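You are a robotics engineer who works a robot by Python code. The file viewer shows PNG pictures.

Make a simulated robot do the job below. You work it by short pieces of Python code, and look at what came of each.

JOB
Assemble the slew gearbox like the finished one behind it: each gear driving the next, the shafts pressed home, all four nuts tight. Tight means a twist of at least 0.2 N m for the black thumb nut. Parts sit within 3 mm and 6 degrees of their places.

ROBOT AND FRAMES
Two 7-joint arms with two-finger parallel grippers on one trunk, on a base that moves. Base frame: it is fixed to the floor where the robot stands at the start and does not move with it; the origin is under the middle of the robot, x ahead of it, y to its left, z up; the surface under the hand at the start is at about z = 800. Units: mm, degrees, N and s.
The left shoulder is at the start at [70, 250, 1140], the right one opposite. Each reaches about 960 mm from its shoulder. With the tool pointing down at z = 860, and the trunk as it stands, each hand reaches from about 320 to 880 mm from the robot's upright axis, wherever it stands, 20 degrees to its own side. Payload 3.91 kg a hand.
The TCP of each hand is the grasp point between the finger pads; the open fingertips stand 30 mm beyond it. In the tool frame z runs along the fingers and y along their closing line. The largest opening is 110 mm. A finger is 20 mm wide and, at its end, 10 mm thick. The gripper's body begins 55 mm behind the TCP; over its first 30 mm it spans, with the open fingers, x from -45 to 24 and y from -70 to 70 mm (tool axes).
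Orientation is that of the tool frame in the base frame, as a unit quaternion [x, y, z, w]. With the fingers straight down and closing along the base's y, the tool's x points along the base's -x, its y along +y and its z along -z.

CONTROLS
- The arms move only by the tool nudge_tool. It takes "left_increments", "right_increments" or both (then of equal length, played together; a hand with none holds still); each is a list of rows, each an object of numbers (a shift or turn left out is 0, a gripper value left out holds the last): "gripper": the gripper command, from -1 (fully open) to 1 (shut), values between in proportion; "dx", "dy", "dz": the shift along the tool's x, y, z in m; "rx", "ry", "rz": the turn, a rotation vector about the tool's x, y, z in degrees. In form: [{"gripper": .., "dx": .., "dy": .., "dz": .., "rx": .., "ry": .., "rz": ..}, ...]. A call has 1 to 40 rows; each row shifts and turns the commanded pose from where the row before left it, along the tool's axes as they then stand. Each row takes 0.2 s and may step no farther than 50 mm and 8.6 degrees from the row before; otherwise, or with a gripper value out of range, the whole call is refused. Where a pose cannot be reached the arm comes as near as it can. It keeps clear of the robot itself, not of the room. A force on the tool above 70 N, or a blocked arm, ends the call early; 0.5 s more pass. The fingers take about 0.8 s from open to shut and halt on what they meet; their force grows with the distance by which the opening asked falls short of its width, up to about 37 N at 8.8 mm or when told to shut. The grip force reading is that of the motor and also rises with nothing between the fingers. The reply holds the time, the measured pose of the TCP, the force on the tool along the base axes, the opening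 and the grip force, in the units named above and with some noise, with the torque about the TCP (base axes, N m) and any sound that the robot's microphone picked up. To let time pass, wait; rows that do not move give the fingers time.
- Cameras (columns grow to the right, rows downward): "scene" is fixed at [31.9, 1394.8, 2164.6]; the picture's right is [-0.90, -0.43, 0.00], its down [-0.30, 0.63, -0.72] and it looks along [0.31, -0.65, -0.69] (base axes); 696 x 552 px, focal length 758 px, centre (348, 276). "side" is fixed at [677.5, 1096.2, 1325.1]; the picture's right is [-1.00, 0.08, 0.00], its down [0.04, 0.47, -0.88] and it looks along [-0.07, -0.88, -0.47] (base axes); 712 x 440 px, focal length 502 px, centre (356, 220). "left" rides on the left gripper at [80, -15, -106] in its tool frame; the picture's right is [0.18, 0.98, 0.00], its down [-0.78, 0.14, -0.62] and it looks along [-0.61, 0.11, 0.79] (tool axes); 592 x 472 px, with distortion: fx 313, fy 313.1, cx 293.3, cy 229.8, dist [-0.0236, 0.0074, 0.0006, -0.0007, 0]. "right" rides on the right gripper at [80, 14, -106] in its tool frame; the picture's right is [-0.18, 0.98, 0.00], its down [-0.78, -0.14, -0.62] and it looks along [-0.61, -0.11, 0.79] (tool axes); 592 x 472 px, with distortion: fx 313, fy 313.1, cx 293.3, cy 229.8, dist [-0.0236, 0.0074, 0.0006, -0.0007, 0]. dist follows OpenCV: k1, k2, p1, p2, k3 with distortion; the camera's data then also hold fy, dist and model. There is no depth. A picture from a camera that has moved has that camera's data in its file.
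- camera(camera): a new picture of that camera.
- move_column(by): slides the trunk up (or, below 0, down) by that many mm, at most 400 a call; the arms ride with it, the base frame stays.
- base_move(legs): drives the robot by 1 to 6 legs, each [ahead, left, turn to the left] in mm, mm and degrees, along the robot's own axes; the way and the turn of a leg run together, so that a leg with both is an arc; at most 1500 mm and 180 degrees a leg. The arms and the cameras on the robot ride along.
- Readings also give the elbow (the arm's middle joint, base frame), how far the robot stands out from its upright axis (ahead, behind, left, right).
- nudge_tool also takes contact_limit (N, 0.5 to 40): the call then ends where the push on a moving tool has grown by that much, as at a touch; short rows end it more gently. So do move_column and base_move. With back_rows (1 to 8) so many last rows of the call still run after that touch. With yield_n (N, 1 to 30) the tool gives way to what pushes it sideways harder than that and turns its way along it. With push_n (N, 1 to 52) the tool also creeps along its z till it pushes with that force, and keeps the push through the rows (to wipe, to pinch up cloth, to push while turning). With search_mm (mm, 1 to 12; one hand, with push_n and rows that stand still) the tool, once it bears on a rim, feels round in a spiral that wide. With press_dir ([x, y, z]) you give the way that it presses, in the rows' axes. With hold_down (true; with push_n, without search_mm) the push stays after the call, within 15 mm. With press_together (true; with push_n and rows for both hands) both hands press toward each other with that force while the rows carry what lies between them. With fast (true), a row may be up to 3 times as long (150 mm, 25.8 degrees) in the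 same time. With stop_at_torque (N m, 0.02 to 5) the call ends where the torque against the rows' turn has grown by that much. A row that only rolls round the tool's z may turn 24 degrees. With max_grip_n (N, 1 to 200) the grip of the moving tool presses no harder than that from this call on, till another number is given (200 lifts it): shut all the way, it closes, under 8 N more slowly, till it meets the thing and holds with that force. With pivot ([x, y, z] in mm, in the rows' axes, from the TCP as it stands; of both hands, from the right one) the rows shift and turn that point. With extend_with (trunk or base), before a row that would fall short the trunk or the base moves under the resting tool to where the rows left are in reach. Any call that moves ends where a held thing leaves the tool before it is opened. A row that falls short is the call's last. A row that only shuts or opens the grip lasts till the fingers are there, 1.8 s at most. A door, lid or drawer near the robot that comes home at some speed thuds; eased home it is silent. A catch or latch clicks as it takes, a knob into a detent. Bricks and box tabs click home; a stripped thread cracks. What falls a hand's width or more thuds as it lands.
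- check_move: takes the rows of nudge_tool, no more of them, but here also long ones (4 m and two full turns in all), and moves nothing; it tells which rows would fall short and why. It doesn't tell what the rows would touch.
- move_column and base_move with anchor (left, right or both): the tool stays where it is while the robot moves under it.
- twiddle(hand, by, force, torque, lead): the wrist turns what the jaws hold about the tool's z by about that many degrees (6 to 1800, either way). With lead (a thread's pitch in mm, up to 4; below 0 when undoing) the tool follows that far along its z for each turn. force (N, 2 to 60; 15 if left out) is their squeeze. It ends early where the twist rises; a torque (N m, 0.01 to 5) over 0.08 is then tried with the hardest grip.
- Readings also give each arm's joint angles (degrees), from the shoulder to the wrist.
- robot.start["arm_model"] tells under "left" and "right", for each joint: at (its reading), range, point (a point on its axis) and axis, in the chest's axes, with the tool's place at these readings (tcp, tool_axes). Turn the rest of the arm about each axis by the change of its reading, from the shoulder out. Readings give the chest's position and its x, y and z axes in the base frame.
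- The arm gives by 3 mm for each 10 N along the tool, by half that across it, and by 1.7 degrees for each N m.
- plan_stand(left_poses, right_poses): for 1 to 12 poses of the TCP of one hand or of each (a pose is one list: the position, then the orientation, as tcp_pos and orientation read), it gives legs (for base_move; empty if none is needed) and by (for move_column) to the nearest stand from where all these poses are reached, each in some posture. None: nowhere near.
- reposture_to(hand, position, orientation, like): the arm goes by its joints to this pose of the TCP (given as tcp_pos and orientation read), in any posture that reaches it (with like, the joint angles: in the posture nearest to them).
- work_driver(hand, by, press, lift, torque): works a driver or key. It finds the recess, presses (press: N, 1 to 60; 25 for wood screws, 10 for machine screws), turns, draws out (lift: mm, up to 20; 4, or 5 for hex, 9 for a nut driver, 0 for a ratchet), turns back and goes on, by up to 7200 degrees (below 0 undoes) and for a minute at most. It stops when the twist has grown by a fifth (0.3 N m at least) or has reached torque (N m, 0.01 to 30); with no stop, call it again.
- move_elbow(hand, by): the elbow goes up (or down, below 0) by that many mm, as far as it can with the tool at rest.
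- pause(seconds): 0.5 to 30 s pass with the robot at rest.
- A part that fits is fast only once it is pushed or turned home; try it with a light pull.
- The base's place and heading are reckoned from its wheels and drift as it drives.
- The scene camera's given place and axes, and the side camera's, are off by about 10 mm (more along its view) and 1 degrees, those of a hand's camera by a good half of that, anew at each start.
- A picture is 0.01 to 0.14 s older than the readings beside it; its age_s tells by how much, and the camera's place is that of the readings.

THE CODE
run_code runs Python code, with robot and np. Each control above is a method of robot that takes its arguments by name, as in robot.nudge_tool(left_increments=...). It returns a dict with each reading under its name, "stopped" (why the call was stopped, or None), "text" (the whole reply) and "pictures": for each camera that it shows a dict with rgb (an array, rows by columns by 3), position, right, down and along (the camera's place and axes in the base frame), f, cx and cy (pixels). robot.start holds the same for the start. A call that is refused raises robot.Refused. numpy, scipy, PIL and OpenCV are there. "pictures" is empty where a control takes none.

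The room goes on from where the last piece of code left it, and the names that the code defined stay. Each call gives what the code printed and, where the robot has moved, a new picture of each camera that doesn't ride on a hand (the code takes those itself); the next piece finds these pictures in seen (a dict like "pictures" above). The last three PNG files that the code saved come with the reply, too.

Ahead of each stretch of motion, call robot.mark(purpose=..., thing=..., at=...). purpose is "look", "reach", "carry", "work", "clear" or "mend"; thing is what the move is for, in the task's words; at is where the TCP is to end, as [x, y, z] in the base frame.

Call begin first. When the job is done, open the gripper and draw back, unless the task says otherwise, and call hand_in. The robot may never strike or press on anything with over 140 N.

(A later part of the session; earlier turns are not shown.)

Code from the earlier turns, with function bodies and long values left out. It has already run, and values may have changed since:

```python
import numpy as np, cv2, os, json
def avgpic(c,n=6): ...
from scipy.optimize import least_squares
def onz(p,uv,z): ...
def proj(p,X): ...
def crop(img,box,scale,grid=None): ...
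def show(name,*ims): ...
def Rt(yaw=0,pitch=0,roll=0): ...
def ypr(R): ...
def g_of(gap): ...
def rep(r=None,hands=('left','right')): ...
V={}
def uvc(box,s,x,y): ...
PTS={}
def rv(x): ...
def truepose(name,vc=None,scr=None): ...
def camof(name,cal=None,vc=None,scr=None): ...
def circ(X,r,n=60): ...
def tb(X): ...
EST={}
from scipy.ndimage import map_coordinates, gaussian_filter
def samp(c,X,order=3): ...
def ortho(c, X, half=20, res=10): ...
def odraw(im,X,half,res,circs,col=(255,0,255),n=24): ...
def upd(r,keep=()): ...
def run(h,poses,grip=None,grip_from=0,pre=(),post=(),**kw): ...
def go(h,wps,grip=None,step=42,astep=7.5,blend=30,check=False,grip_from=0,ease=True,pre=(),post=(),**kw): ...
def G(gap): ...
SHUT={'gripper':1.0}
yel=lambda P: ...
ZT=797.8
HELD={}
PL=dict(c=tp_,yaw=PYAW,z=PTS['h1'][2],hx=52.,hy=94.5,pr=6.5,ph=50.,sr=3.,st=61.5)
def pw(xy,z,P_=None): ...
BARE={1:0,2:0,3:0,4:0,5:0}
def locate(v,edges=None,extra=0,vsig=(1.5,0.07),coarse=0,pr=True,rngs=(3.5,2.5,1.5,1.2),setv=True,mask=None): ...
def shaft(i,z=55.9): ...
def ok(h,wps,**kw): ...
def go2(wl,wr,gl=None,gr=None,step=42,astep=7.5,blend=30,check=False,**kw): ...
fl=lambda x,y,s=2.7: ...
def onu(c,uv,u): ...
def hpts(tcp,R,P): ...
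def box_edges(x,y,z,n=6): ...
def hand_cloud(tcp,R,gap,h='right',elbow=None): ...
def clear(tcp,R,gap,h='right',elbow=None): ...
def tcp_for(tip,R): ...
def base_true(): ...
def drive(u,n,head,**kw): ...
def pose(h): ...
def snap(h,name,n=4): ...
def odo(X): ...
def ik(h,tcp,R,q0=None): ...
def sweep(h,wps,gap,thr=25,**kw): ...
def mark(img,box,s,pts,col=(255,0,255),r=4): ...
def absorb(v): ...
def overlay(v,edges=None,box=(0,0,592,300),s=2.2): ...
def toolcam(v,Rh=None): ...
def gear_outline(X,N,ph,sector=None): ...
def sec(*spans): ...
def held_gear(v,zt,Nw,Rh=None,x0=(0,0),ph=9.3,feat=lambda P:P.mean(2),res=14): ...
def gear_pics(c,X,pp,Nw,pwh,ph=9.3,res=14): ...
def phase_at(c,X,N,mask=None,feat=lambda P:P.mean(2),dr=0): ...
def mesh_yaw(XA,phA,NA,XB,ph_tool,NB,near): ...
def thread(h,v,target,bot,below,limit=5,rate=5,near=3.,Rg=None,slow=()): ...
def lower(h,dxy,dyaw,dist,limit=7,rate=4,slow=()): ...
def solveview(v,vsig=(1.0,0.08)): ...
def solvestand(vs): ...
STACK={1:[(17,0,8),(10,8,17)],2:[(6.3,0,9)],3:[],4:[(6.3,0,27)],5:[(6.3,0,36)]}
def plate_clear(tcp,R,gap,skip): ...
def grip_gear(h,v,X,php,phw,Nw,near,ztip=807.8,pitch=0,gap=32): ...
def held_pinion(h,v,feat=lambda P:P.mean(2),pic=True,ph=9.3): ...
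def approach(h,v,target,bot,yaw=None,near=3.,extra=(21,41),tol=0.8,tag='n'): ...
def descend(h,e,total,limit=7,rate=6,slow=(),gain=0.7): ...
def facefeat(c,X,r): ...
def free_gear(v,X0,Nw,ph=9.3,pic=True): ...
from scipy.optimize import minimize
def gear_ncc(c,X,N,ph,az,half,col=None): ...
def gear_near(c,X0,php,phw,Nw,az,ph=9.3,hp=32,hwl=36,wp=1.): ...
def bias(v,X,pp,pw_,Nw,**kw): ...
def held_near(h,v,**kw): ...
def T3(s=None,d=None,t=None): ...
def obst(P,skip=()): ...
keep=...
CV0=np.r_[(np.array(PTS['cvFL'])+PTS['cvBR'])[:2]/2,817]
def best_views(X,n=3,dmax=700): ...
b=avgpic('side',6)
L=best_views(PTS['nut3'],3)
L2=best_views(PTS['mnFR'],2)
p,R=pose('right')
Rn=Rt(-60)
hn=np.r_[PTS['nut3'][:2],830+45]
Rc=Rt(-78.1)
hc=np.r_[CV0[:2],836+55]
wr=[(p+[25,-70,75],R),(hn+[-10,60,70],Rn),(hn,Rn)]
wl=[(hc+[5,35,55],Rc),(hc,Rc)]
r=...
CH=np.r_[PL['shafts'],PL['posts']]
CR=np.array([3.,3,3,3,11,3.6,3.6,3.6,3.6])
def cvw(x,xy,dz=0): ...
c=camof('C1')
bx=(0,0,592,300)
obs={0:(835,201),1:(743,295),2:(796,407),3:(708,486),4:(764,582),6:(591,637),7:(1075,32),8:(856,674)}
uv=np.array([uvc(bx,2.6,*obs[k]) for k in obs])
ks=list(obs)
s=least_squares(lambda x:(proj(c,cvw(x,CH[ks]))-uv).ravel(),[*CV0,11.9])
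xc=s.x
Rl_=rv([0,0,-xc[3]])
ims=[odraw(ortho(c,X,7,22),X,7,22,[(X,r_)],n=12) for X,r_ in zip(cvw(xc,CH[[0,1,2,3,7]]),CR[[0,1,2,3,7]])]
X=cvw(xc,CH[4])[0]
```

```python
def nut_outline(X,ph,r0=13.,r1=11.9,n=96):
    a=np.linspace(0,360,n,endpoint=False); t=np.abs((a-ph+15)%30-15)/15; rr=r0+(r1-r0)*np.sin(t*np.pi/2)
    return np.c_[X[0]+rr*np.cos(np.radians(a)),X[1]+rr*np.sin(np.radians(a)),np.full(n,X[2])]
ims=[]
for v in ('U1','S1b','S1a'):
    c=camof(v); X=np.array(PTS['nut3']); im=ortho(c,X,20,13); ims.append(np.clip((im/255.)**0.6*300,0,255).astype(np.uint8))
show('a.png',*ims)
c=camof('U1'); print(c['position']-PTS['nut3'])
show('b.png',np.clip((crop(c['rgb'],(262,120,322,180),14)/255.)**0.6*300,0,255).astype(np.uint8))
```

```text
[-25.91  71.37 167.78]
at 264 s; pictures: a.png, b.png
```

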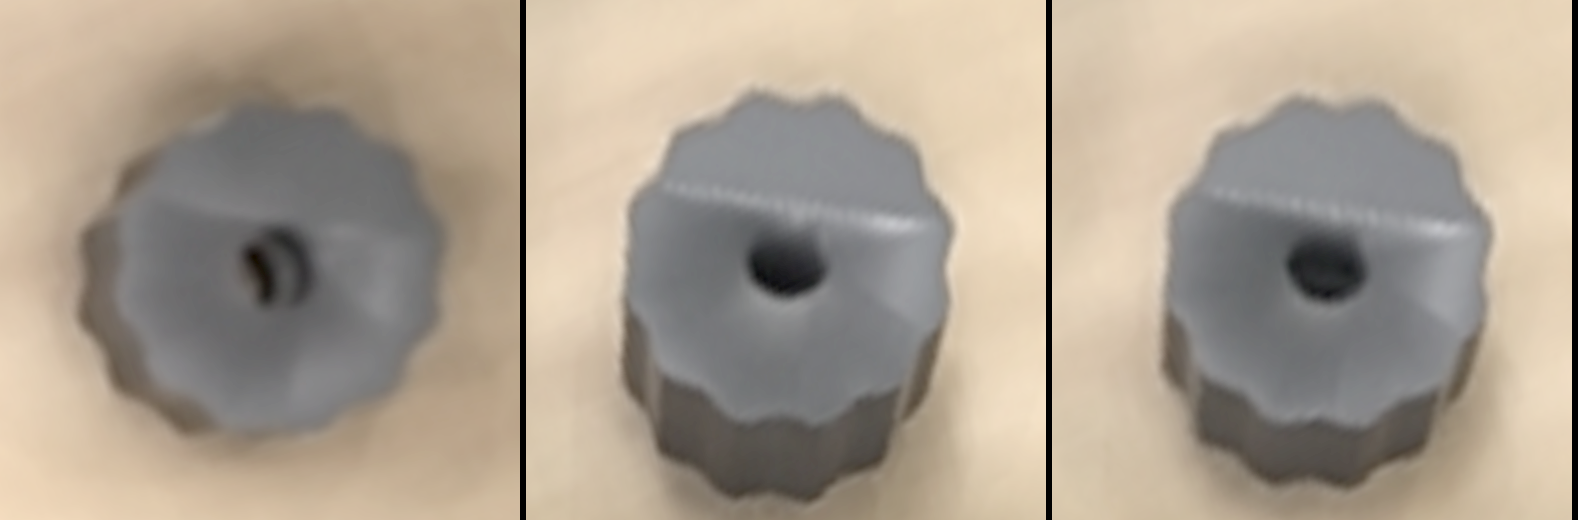

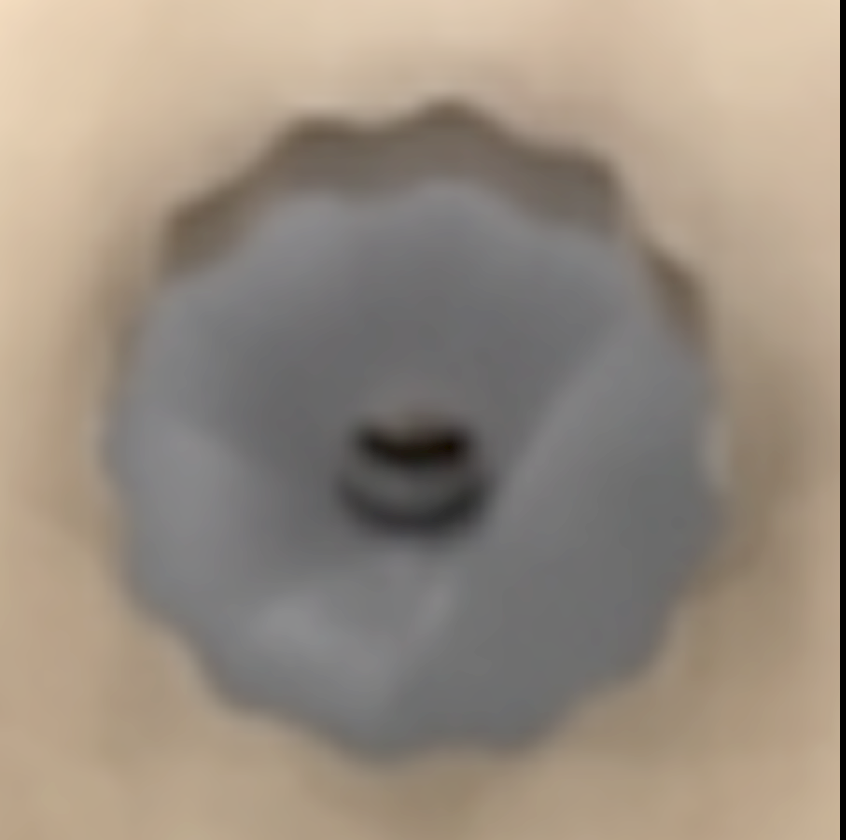

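```python
NUT=dict(r0=13.,r1=11.9,h=10.5)
def nut_edges(cp,x,zb,h=None,r0=None,r1=None,spans=(70,55,55)):
    h=h or NUT['h']; r0=r0 or NUT['r0']; r1=r1 or NUT['r1']; az=np.degrees(np.arctan2(cp[1]-x[1],cp[0]-x[0])); out=[]
    for z,c0,w,tag in ((zb+h,az+180,spans[0],0),(zb,az,spans[1],1),(zb+h,az,spans[2],2)):
        if not w: continue
        a=c0+np.arange(-w,w+.1,2.5); 
        def P(a):
            t=np.abs((a-x[2]+15)%30-15)/15; rr=r0+(r1-r0)*np.sin(t*np.pi/2)**1.5
            return np.c_[x[0]+rr*np.cos(np.radians(a)),x[1]+rr*np.sin(np.radians(a)),np.full(len(a),z)]
        out.append((P(a),P(a+1.5)-P(a-1.5),np.full(len(a),tag)))
    return [np.concatenate(k) for k in zip(*out)]
def nut_score(c,GX,GY,x,zb,mask=None,**kw):
    Pn,T,tag=nut_edges(c['position'],x,zb,**kw); uv=proj(c,Pn); t=proj(c,Pn+T)-uv; t/=np.linalg.norm(t,axis=1)[:,None]
    gx=np.stack([map_coordinates(GX[...,k],[uv[:,1],uv[:,0]],order=3,prefilter=False,mode='nearest') for k in range(3)],1); gy=np.stack([map_coordinates(GY[...,k],[uv[:,1],uv[:,0]],order=3,prefilter=False,mode='nearest') for k in range(3)],1)
    g=np.linalg.norm(-gx*t[:,1:]+gy*t[:,:1],axis=1); w=np.where(tag==2,1.5,1.)
    if mask is not None: w=w*~mask[np.clip(uv[:,1].round().astype(int),0,471),np.clip(uv[:,0].round().astype(int),0,591)]
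    return (g*w).sum()/w.sum()
def nut_grads(c):
    I=np.log(c['rgb'].astype(np.float32)+20); return np.gradient(I,axis=1),np.gradient(I,axis=0)
def fit_nut(c,X,zb=None,rng=4,free=False,mask=None,ph=None,**kw):
    zb=ZT if zb is None else zb; GX,GY=nut_grads(c); GXs,GYs=[gaussian_filter(g,(1,1,0)) for g in (GX,GY)]
    b=max((nut_score(c,GXs,GYs,[X[0]+i,X[1]+j,0],zb,mask,r0=12.4,r1=12.4,**kw),i,j) for i in np.arange(-rng,rng+.1,.7) for j in np.arange(-rng,rng+.1,.7))
    b2=max((nut_score(c,GX,GY,[X[0]+b[1]+i,X[1]+b[2]+j,p],zb,mask,**kw),i,j,p) for i in (-.5,0,.5) for j in (-.5,0,.5) for p in (range(0,30,3) if ph is None else [ph]))
    x0=np.array([X[0]+b[1]+b2[1],X[1]+b[2]+b2[2],b2[3]]+([NUT['h'],NUT['r0'],NUT['r1']] if free else []),float)
    f=lambda x:-nut_score(c,GX,GY,x,zb,mask,**(dict(h=x[3],r0=x[4],r1=x[5]) if free else {}),**kw)
    s=minimize(f,x0,method='Nelder-Mead',options=dict(xatol=.01,fatol=1e-5,maxfev=1500,initial_simplex=x0+np.r_[np.zeros((1,len(x0))),np.diag([.3,.3,2,.6,.3,.3][:len(x0)])]))
    return s.x,round(-s.fun,3)
def nut_pic(c,x,zb,**kw):
    Pn=nut_edges(c['position'],x,zb,**kw)[0]; uv=proj(c,Pn); m=uv.mean(0); w=int(np.abs(uv-m).max()+8); box=(int(m[0])-w,int(m[1])-w,int(m[0])+w,int(m[1])+w); s=260/w
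    return mark(np.clip((crop(c['rgb'],box,s)/255.)**0.6*280,0,255).astype(np.uint8),box,s,uv,r=1)
ims=[]
for v in ('U1','S1b','S1a'):
    c=camof(v); x,q_=fit_nut(c,PTS['nut3'],free=True,rng=3); print(v,x,q_); ims.append(nut_pic(c,x,ZT,h=x[3],r0=x[4],r1=x[5]))
show('a.png',*ims)
```

```text
U1 [ 841.31 -156.64   11.93    8.26   13.3    12.57] 0.248
S1b [ 843.65 -154.1    11.92    8.98   13.36   12.47] 0.378
S1a [ 843.01 -155.15   11.8     8.87   13.23   12.39] 0.389
at 264 s; pictures: a.png
```

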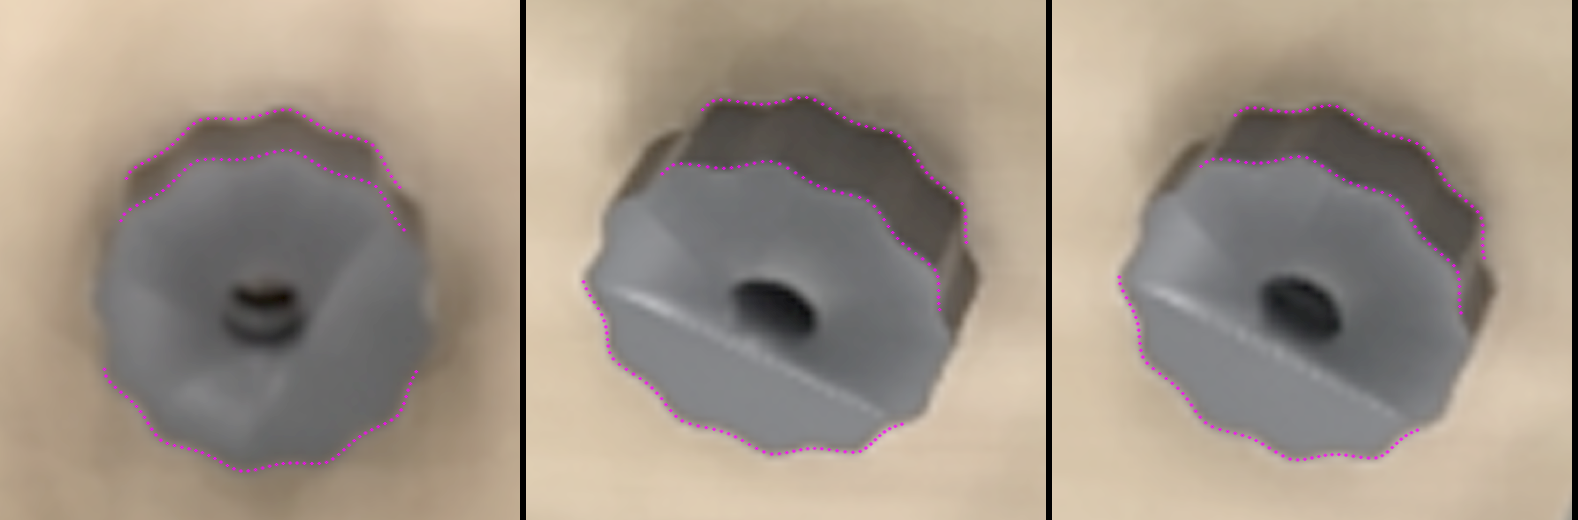

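```python
for zb in (800.8,801.8):
    for v in ('U1','S1b','S1a'):
        NUT.update(r0=13.,r1=12.2,h=8.5); c=camof(v); x,q_=fit_nut(c,[841,-155],zb=zb,free=True,rng=2); print(zb,v,x,q_)
b=avgpic('side',10); g_=lambda im:np.clip((im/255.)**0.6*280,0,255).astype(np.uint8)
ims=[g_(crop(b['rgb'],(267,382,307,418),12))]
for k,key in (('R2','nut4'),('R1','nut4'),('R2','mnFL'),('R2','mnFR'),('R1','mnFL')):
    c=camof(k); X=np.array(PTS[key]); uv=proj(c,X)[0]; d=np.linalg.norm(c['position']-X); w=int(313*26/d); print(k,key,uv,d,c['position'])
    if 0<uv[0]<592 and 0<uv[1]<300: ims.append(g_(crop(c['rgb'],(int(uv[0])-w,int(uv[1])-w,int(uv[0])+w,int(uv[1])+w),180/w)))
show('a.png',*ims[:4])
```

```text
800.8 U1 [ 840.88 -155.4    11.94    8.11   13.08   12.36] 0.248
800.8 S1b [ 841.34 -153.8    11.93    8.79   13.06   12.2 ] 0.378
800.8 S1a [ 841.15 -154.86   11.79    8.71   12.99   12.17] 0.389
801.8 U1 [ 840.74 -154.99   11.94    8.07   13.01   12.29] 0.248
801.8 S1b [ 840.57 -153.69   11.92    8.73   12.97   12.11] 0.378
801.8 S1a [ 840.54 -154.76   11.8     8.65   12.91   12.1 ] 0.389
R2 nut4 [204.01 309.52] 530.8415244802186 [ 287.69 -463.45  903.22]
R1 nut4 [115.01 160.5 ] 376.6815036804517 [ 499.86 -412.05  998.3 ]
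R2 mnFL [402.9  344.15] 384.71748802695606 [ 287.69 -463.45  903.22]
R2 mnFR [257.39 358.61] 393.5748946401544 [ 287.69 -463.45  903.22]
R1 mnFL [439.74 127.98] 208.68160526269347 [ 499.86 -412.05  998.3 ]
at 264 s; pictures: a.png
```

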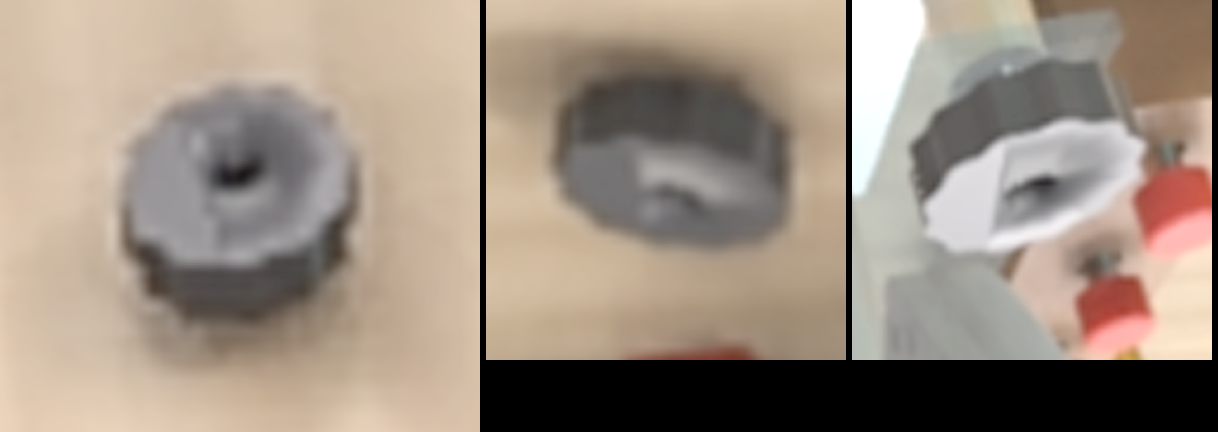

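```python
NUT.update(r0=13.05,r1=12.25,h=8.5,zb=801.)
xn,q_=fit_nut(camof('U1'),[841,-155.3],zb=NUT['zb'],rng=1); print(xn,q_)
EST['left']=truepose('C1'); EST['right']=truepose('U1')
yn=xn[2]-15+30*np.round((-60-xn[2]+15)/30); Rn=Rt(yn); gn=np.r_[xn[:2],830.7]
Rc=Rt(xc[3]-90); gc=np.r_[xc[:2],836.5]
wl=[(gc+[0,0,30],Rc),(gc,Rc)]; wr=[(gn+[0,0,25],Rn),(gn,Rn)]
r=go2(wl,wr,-1,g_of(36),step=14,blend=10)
if not r['stopped']:
    keepE=dict(EST); r=upd(robot.nudge_tool(left_increments=[G(103),SHUT],right_increments=[G(29),SHUT])); EST.update(keepE)
rep(r)
pv=snap('left','C1g',8); snap('right','U1g',6)
show('a.png',crop(pv['rgb'],(0,0,592,300),2.6)); show('b.png',crop(V['U1g']['rgb'],(200,100,400,280),4))
```

```text
[ 840.82 -155.2    11.95] 0.246
t 268.1 stopped: None
  left [399.4, 507.1, 837.4] ypr [-76.76  -0.07   0.09] F [-0.3, -0.3, 1.2] T [0.01, -0.06, 0.01] gap 99.4 gf 37.1 q [44.5, 55.8, -76.8, 126.1, 54.9, -84.2, -30.5] elb [132.1, 762.0, 1077.3]
  right [830.8, -136.1, 831.1] ypr [-62.26   0.02  -0.26] F [-0.5, 0.2, 0.2] T [0.01, 0.02, 0.02] gap 24.3 gf 37.4 q [62.4, 69.5, -86.9, 87.0, -99.1, 66.9, -75.9] elb [561.4, -346.5, 1175.8]
  | left_mean force: [0.12, 0.13, 0.96]
  | right_mean force: [0.05, 0.13, 0.3]
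  | left joints allow a turn about the tool's z of: [150.0, -230.0]
  | right joints allow a turn about the tool's z of: [250.0, -90.0]
  | robot x, y, heading: [127.2, 138.3, 22.8]
C1g reading - reckoned [0.24 2.37 0.53]
U1g reading - reckoned [1.62 1.12 1.01]
at 268 s; pictures: scene, side, a.png, b.png
```

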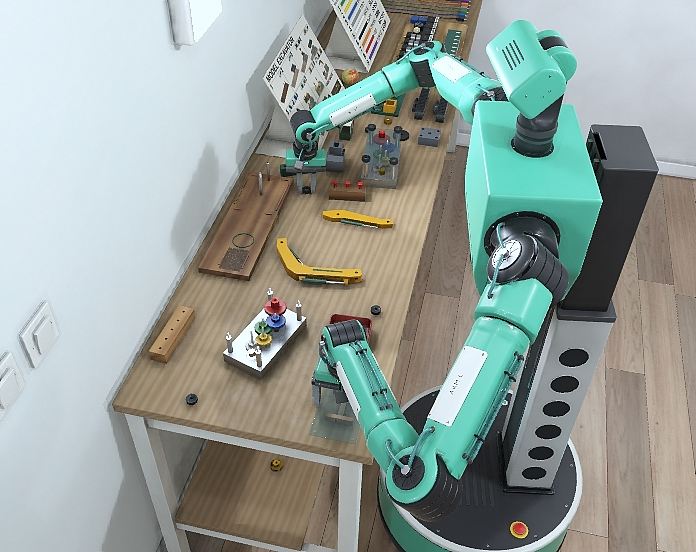

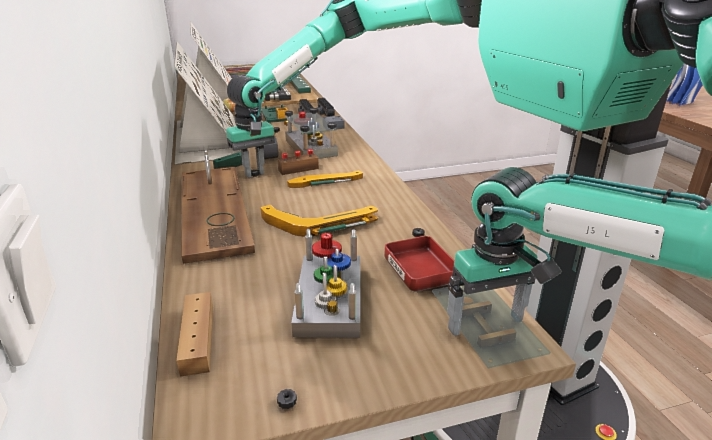

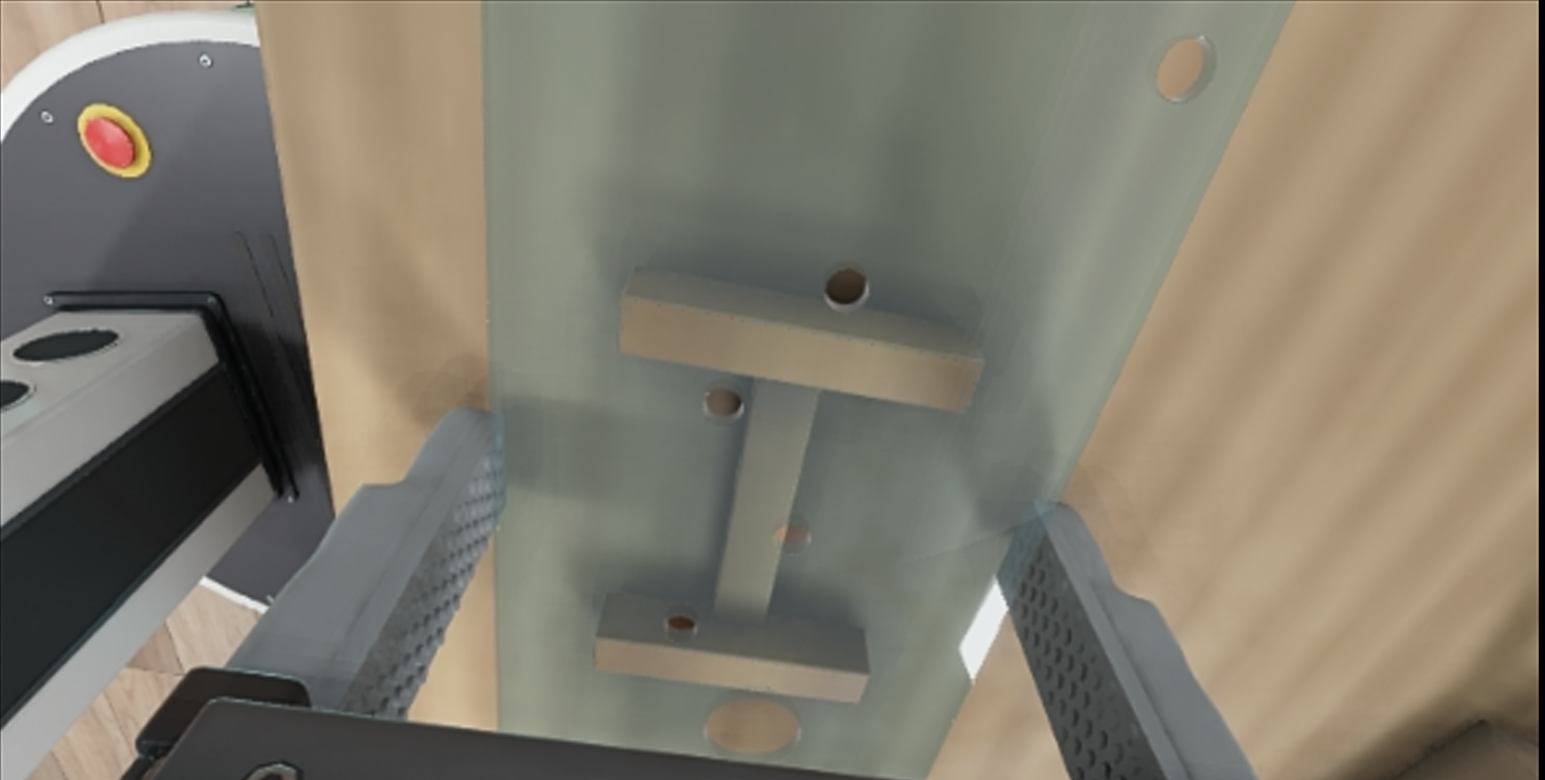

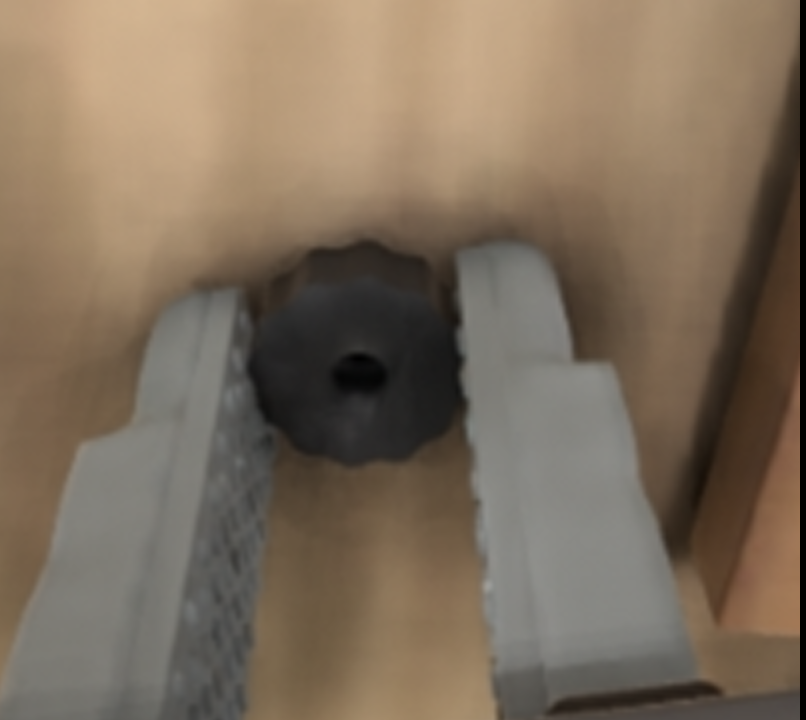

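```python
c=camof('C1g'); obs={0:(846,287),1:(723,403),2:(792,536),3:(681,623),4:(752,727),7:(1182,68)}
uv=np.array([uvc(bx,2.6,*obs[k]) for k in obs]); ks=list(obs)
def tint(P): return (P[...,0]-P[...,1])/(P[...,0]+P[...,1]+1)*255
def cover_edge_pts(c,x,ys,sx,w=2.):
    out=[]
    for y in ys:
        g=np.linspace(-w,w,41); W=np.stack([cvw(x,np.c_[sx*(50+g),np.full(41,y+dy)],1.5) for dy in np.linspace(-2,2,7)]); P=samp(c,W).mean(0)
        G_=np.linalg.norm(np.gradient(P,axis=0),axis=1); G_=gaussian_filter(G_,1.5); Gw=np.clip(G_-.6*G_.max(),0,None); out.append((sx*(50+(Gw*g).sum()/Gw.sum()),y))
    return np.array(out)
s=least_squares(lambda x:(proj(c,cvw(x,CH[ks]))-uv).ravel(),xc); print(s.x,s.fun.round(1)); xg=s.x
print(cover_edge_pts(c,xg,[70,60,50,40,30,-25,-32,-40],-1).T); print(cover_edge_pts(c,xg,[88,70,60,50,40,30,-30,-40],1).T)
tcp,R=truepose('C1g'); print(tcp,ypr(R), R.T@(xg[:3]-tcp))
ims=[odraw(ortho(c,X,7,22),X,7,22,[(X,r_)],n=12) for X,r_ in zip(cvw(xg,CH[[0,1,2,3,7]]),[3.2,3.2,3.2,3.2,3.6])]
show('a.png',*ims)
def held_nut(h,v,zb,Rh,**kw):
    c=toolcam(v,Rh); x,q_=fit_nut(c,[0,0],zb=zb,rng=2.8,spans=(45,35,35),**kw); return x,q_,nut_pic(c,x,zb,spans=(45,35,35))
tcp,R=truepose('U1g'); y=ypr(R)[0]; Rh=rv([0,0,-y])@R; zb=NUT['zb']-tcp[2]; x,q_,im=held_nut('right','U1g',zb,Rh); print(zb,x,q_, rv([0,0,-y])[:2,:2]@(xn[:2]-tcp[:2]),xn[2]-y)
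HELD['right']=dict(Rh=Rh,zb=zb,x=x)
show('b.png',im)
```

```text
[420.99 495.22 815.16  12.01] [-0.1  0.2  0.1 -0.1 -0.  -0.5  0.   0.2  0.   0.2  0.   0. ]
[[-50.14 -50.17 -50.2  -50.15 -50.16 -50.1  -50.14 -50.15]
 [ 70.    60.    50.    40.    30.   -25.   -32.   -40.  ]]
[[ 49.82  49.82  49.87  49.92  49.93  49.92  49.48  49.93]
 [ 88.    70.    60.    50.    40.    30.   -30.   -40.  ]]
[420.65 496.24 837.03] [-77.7   -0.05   0.12] [-1.08  0.06 21.88]
-30.70966556066253 [-0.24 -0.57 14.65] 0.216 [ 0.27 -1.95] 75.09727371988762
at 268 s; pictures: a.png, b.png
```

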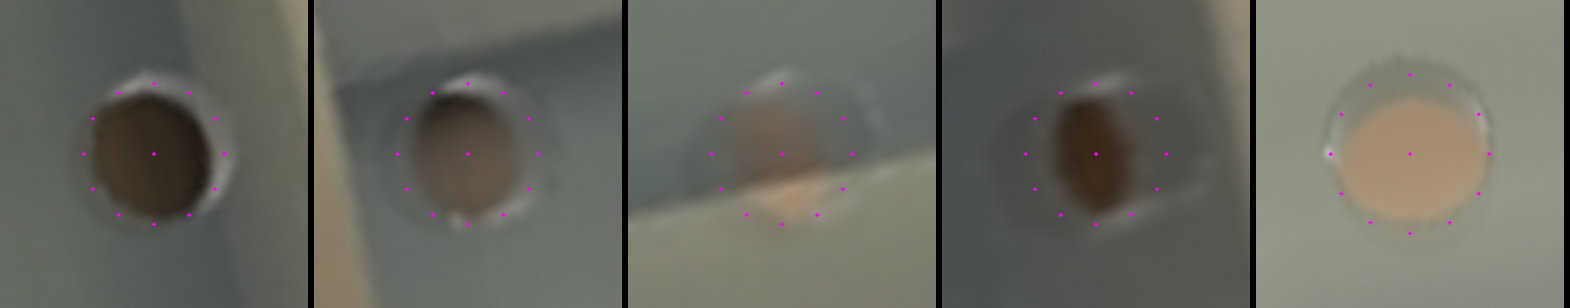

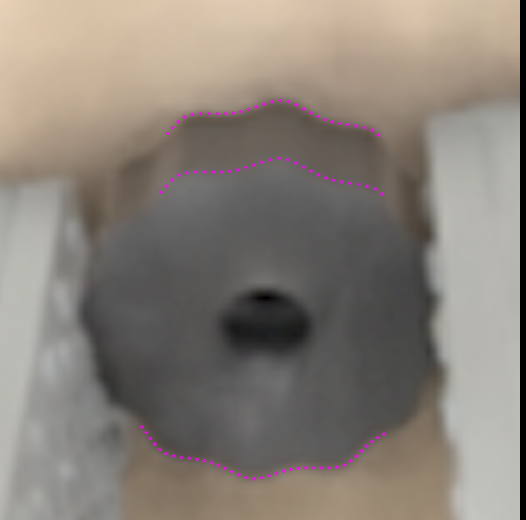

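```python
tcp,R=truepose('C1g'); xg2=xg.copy(); xg2[:2]=cvw(xg,[-0.1,0])[0,:2]
CVT=dict(R=R.T@rv([0,0,xg2[3]]),t=R.T@(xg2[:3]-tcp))
def cover_tool(zb,dxy=(0,0)):
    Rg=rv([0,0,PL['yaw']])@CVT['R'].T; return np.r_[PL['c']+dxy,PL['z']+zb+1.5]-Rg@CVT['t'],Rg
def cover_now(v):
    tcp,R=truepose(v); Rc_=R@CVT['R']; X=tcp+R@CVT['t']; Hs=X+np.c_[CH,np.full(9,-1.5)]@Rc_.T
    return Hs-np.array([pw(xy,0) for xy in CH]),X-np.r_[PL['c'],PL['z']+1.5],np.degrees(np.arctan2(Rc_[1,0],Rc_[0,0]))-PL['yaw']
EST['left']=truepose('C1g'); p,R=pose('left'); hov,Rg=cover_tool(78); print(hov,ypr(Rg))
wp=[(p+[0,0,75],R),(p+[45,-15,120],rv([0,0,-3])@R),(hov+[-25,10,28],Rg),(hov,Rg)]
if ok('left',wp,blend=40):
    robot.mark(purpose='carry',thing='clear cover',at=odo(cover_tool(50)[0]))
    r=go('left',wp,blend=40,step=32); rep(r,['left'])
    pv=snap('left','C2',8); locate('C2',vsig=(3,0.15),coarse=5); print(*cover_now('C2'),sep='\n')
    def cover_overlay(v,box=(0,0,592,300),s=2.6):
        c=camof(v); tcp,R=truepose(v); Rc_=R@CVT['R']; X=tcp+R@CVT['t']; im=overlay(v,box=box,s=s)
        P=np.concatenate([circ([*xy,0],r_,14) for xy,r_ in zip(CH,[3.2]*4+[11]+[3.6]*4)]+[np.c_[np.full(30,sx*50),np.linspace(-92,92,30),np.full(30,1.5)] for sx in (-1,1)])
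        return mark(im,box,s,proj(c,X+P@Rc_.T),col=(255,255,0),r=1)
    show('a.png',cover_overlay('C2'))
```

```text
[663.65 404.5  928.78] [-94.86  -0.05   0.12]
t 271.4 stopped: None
  left [643.3, 417.6, 929.3] ypr [-94.21  -0.17   0.32] F [-0.3, 0.0, -1.2] T [0.0, 0.01, -0.02] gap 99.4 gf 36.7 q [64.8, 22.9, -74.7, 93.7, 66.6, -95.7, -50.6] elb [359.3, 656.7, 1091.6]
  | left joints allow a turn about the tool's z of: [120.0, -230.0]
  | robot x, y, heading: [127.2, 138.3, 22.8]
C2 reading - reckoned [-0.65 -1.72  0.05]
C2 corr [ 1.56  0.6   0.2   0.11 -0.08 -0.1 ] n 294 med 0.11 tcp [664.57 403.36 929.02] [-95.18  -0.27   0.36]
[[ 1.27 -1.1  78.44]
 [ 1.15 -1.01 78.29]
 [ 1.01 -1.09 78.26]
 [ 0.88 -0.97 78.09]
 [ 0.72 -1.07 78.06]
 [ 1.49 -0.88 78.4 ]
 [ 0.59 -0.8  77.76]
 [ 1.45 -1.32 78.73]
 [ 0.54 -1.24 78.09]]
[ 1.01 -1.07 78.25]
-0.3173776036106313
at 271 s; pictures: scene, side, a.png
```

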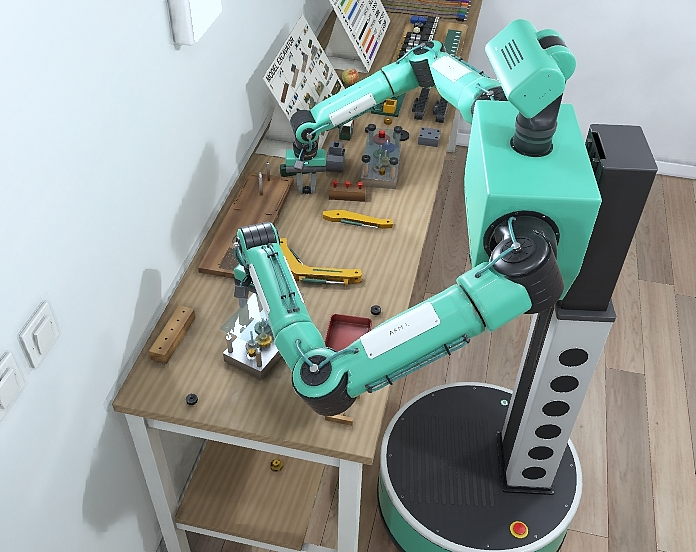

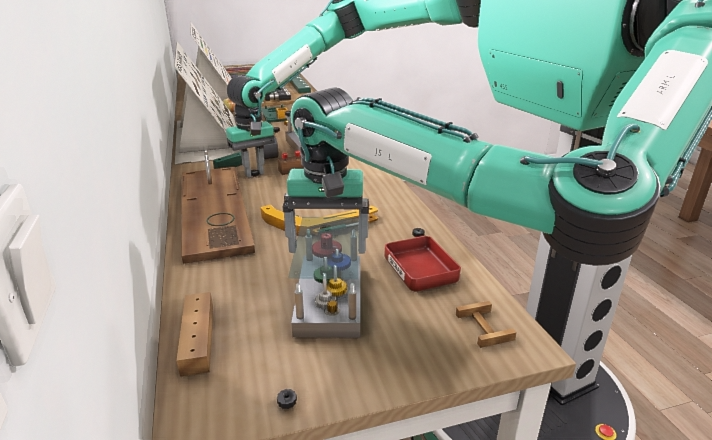

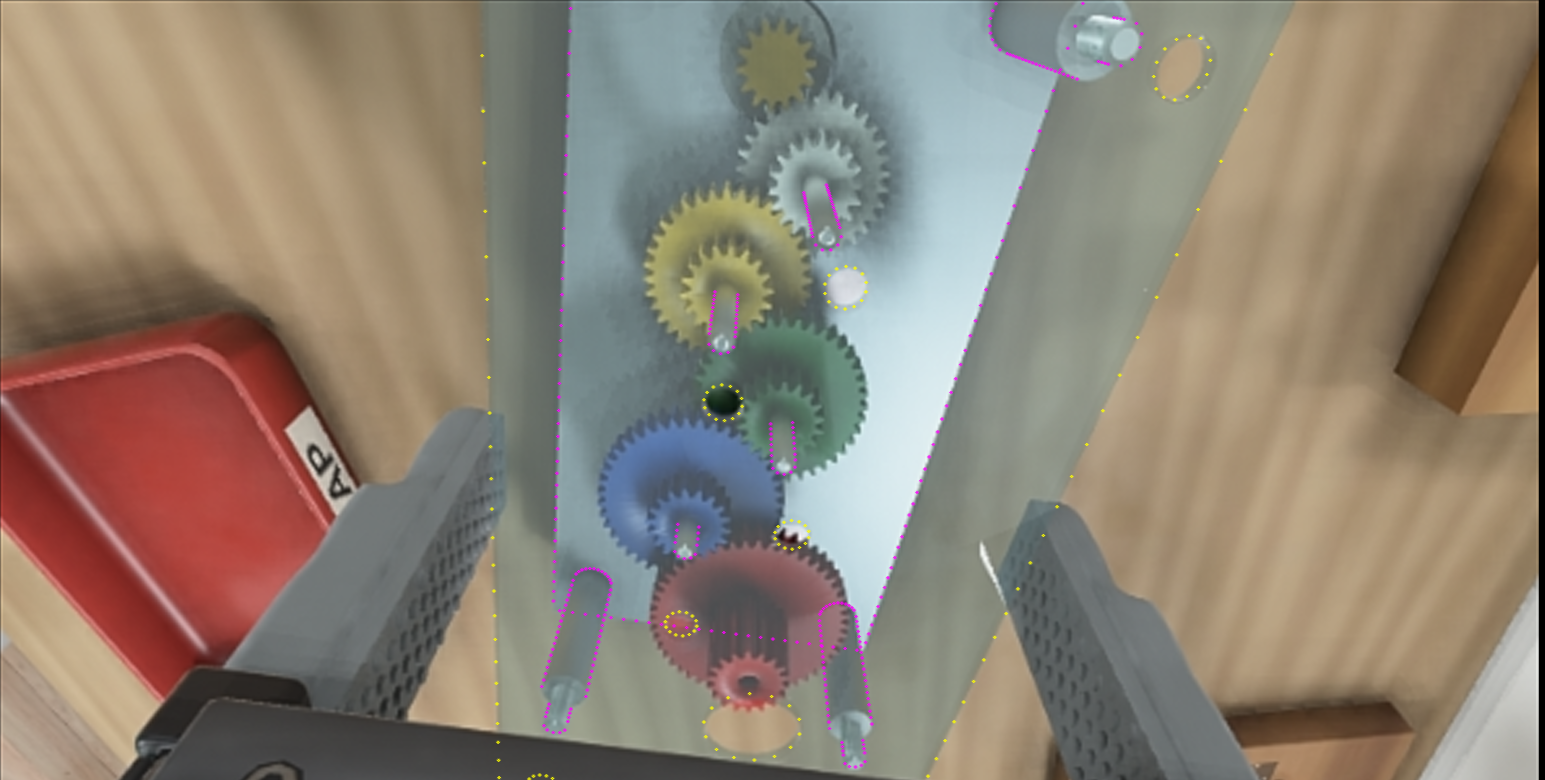

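```python
def cover_step(v,zb,n=3,gain=1.):
    tcp,R=truepose(v); EST['left']=(tcp,R); Es,e,dy=cover_now(v); X=tcp+R@CVT['t']; poses=[]
    for f,fz in ((.6,1/3),(1,2/3),(1,1),(1,1)):
        Q=rv([0,0,-dy*f*gain])@R; poses.append((X+np.r_[-e[:2]*f*gain,(zb-e[2])*fz]-Q@CVT['t'],Q))
    return run('left',poses)
r=cover_step('C2',68.8); rep(r,['left'])
pv=snap('left','C3',8); locate('C3',vsig=(2,0.12)); print(*cover_now('C3'),sep='\n'); show('a.png',cover_overlay('C3'))
```

```text
t 272.4 stopped: None
  left [643.3, 419.5, 920.5] ypr [-93.73  -0.25   0.23] F [-0.2, 0.1, -0.6] T [-0.03, -0.02, -0.03] gap 99.4 gf 36.8 q [64.2, 22.9, -75.0, 93.2, 66.0, -95.1, -50.5] elb [359.7, 656.9, 1087.3]
  | left joints allow a turn about the tool's z of: [120.0, -240.0]
  | robot x, y, heading: [127.2, 138.3, 22.8]
C3 reading - reckoned [-0.22 -0.19  0.78]
C3 corr [ 1.09 -0.03  0.32  0.07 -0.06 -0.07] n 271 med 0.1 tcp [664.42 404.2  920.68] [-94.66  -0.25   0.31]
[[ 0.7  -0.2  70.08]
 [ 0.77 -0.26 69.95]
 [ 0.86 -0.21 69.92]
 [ 0.95 -0.28 69.77]
 [ 1.05 -0.22 69.74]
 [ 0.56 -0.34 70.07]
 [ 1.14 -0.4  69.48]
 [ 0.59 -0.06 70.33]
 [ 1.16 -0.11 69.74]]
[ 0.86 -0.23 69.9 ]
0.20234062517803775
at 272 s; pictures: scene, side, a.png
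```

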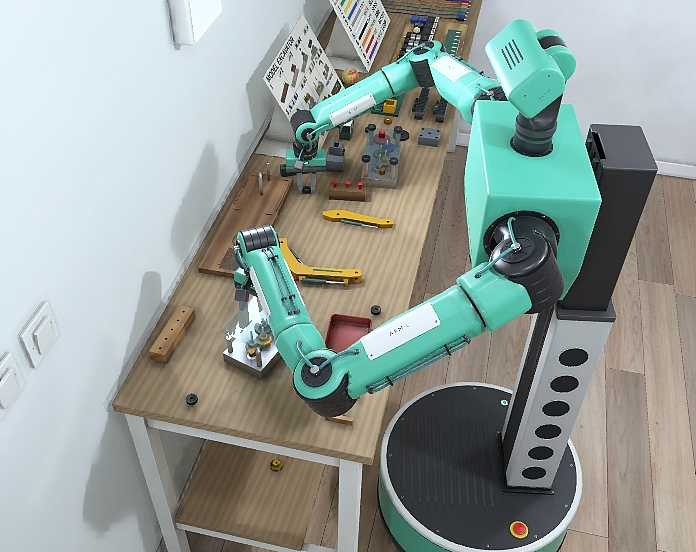

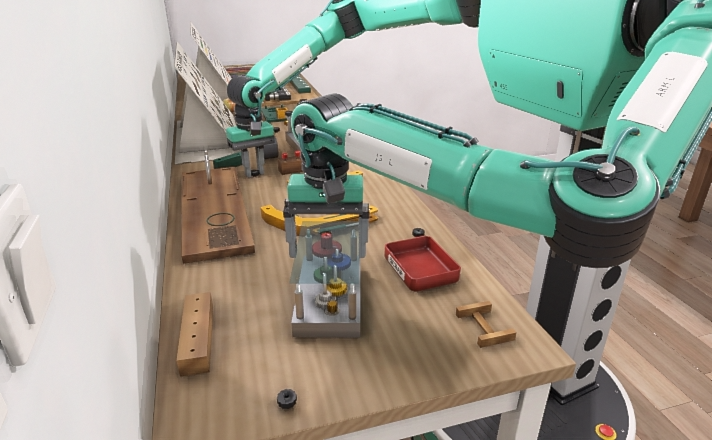

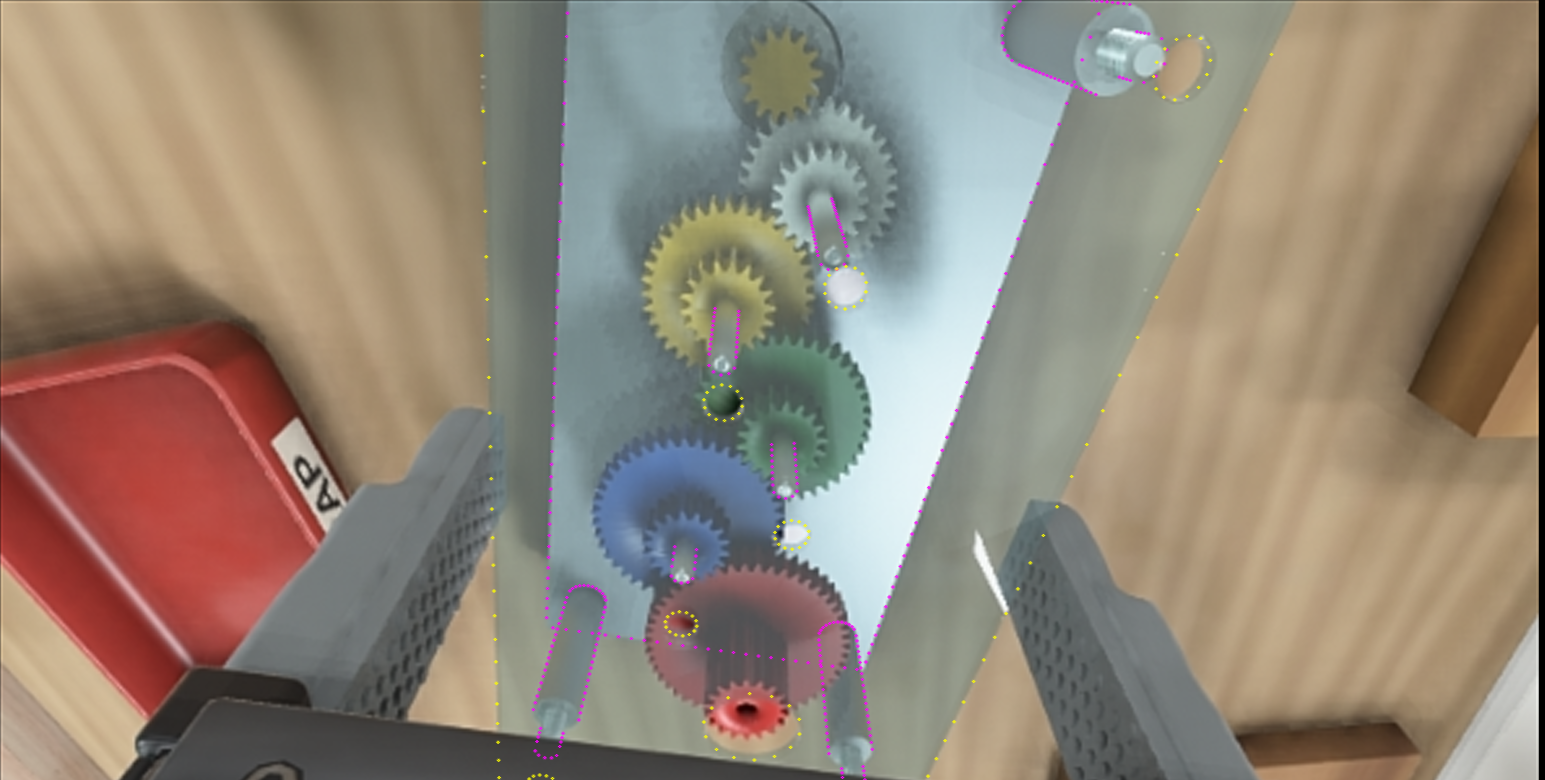

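```python
tcp,R=truepose('C3'); EST['left']=(tcp,R); Es,e,dy=cover_now('C3'); X=tcp+R@CVT['t']; Q=rv([0,0,-0.12])@R; poses=[]
for dz in (-0.6,-1.4,-2.6,-4.0,-5.4,-6.6): poses.append((X+np.r_[-e[0],-e[1]*.5,dz]-Q@CVT['t'],Q))
r=run('left',poses,contact_limit=3); rep(r,['left'])
pv=snap('left','C4',8); locate('C4',vsig=(2,0.12)); print(*cover_now('C4'),sep='\n'); show('a.png',cover_overlay('C4'))
```

```text
t 273.9 stopped: None
  left [643.3, 418.4, 912.3] ypr [-93.73  -0.25   0.23] F [-0.1, -0.3, -0.9] T [0.01, -0.02, 0.01] gap 99.4 gf 36.9 q [63.6, 23.0, -75.3, 93.0, 65.5, -94.5, -50.7] elb [354.0, 657.2, 1084.4]
  | left joints allow a turn about the tool's z of: [120.0, -240.0]
  | robot x, y, heading: [127.2, 138.3, 22.8]
C4 reading - reckoned [-0.97 -0.75 -1.49]
C4 corr [ 1.04  1.37  0.67  0.07 -0.11 -0.02] n 267 med 0.13 tcp [663.66 404.92 913.26] [-94.67  -0.27   0.32]
[[-0.05  0.53 62.67]
 [ 0.02  0.47 62.54]
 [ 0.1   0.52 62.5 ]
 [ 0.18  0.45 62.34]
 [ 0.28  0.51 62.29]
 [-0.19  0.39 62.67]
 [ 0.36  0.35 62.02]
 [-0.16  0.66 62.94]
 [ 0.38  0.61 62.29]]
[ 0.09  0.5  62.48]
0.1902747935005067
at 274 s; pictures: scene, side, a.png
```

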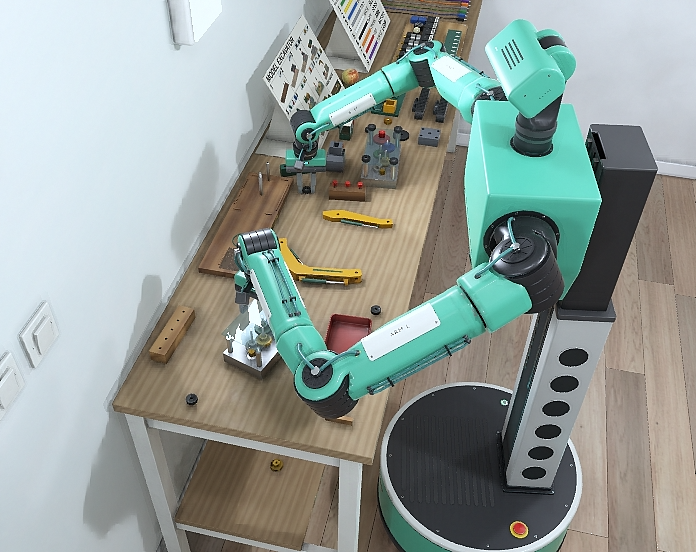

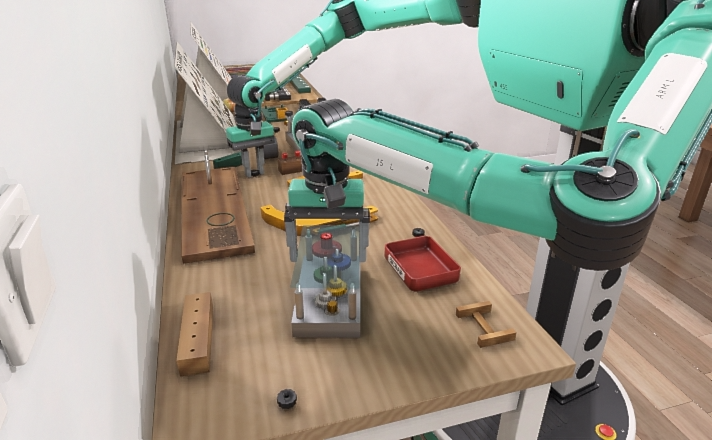

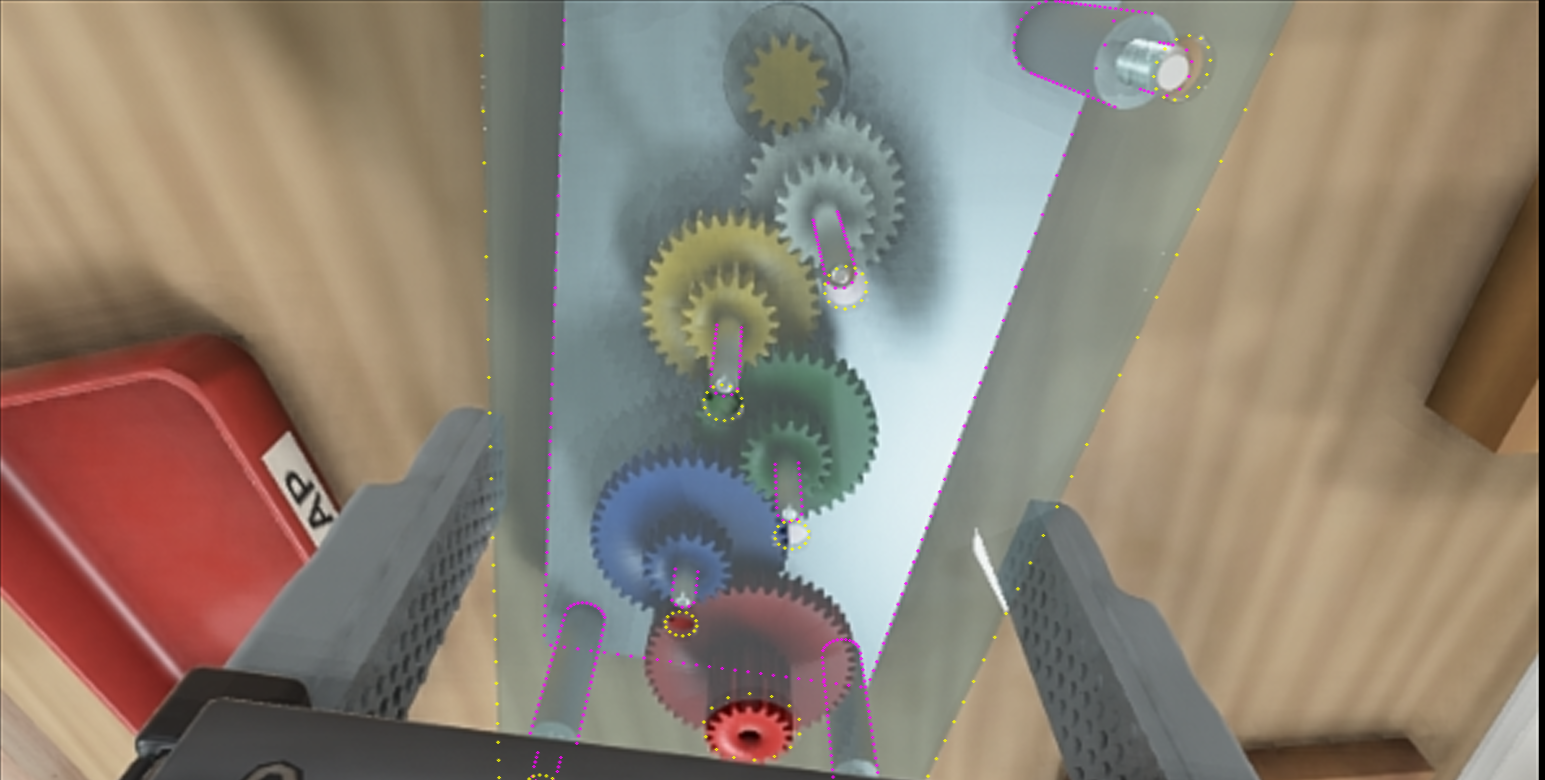

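```python
tcp,R=truepose('C4'); EST['left']=(tcp,R); Es,e,dy=cover_now('C4'); X=tcp+R@CVT['t']; Q=rv([0,0,-0.1])@R; poses=[]
for dz in (-0.4,-1.5,-3,-4.5,-6,-7.5,-9,-10.5,-12,-13,-13.8): poses.append((X+np.r_[-e[0]*.7,-e[1]*.8,dz]-Q@CVT['t'],Q))
r=run('left',poses,contact_limit=6); rep(r,['left'])
pv=snap('left','C5',8); keep=V['C5']['dr']; locate('C5',vsig=(2,0.12)); print(*cover_now('C5'),sep='\n'); show('a.png',cover_overlay('C5'))
b=avgpic('side',6); show('b.png',crop(b['rgb'],(275,215,385,340),7))
```

```text
t 276.3 stopped: None
  left [642.7, 418.0, 900.0] ypr [-93.73  -0.25   0.23] F [0.1, 0.7, 0.2] T [-0.14, 0.06, 0.04] gap 99.4 gf 36.8 q [62.7, 22.8, -75.8, 92.2, 64.7, -93.3, -51.1] elb [352.6, 656.9, 1078.5]
  | left joints allow a turn about the tool's z of: [120.0, -240.0]
  | robot x, y, heading: [127.2, 138.3, 22.8]
C5 reading - reckoned [-1.82 -1.04  0.07]
C5 corr [ 1.99  0.55  0.24  0.11 -0.08 -0.09] n 219 med 0.16 tcp [663.77 404.   899.78] [-94.71  -0.3    0.18]
[[ 0.03 -0.38 49.21]
 [ 0.08 -0.43 49.09]
 [ 0.15 -0.39 49.  ]
 [ 0.22 -0.44 48.88]
 [ 0.3  -0.4  48.77]
 [-0.08 -0.49 49.33]
 [ 0.36 -0.53 48.6 ]
 [-0.06 -0.27 49.4 ]
 [ 0.38 -0.31 48.67]]
[ 0.15 -0.41 49.  ]
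0.15540764961042441
at 276 s; pictures: scene, side, a.png, b.png
```

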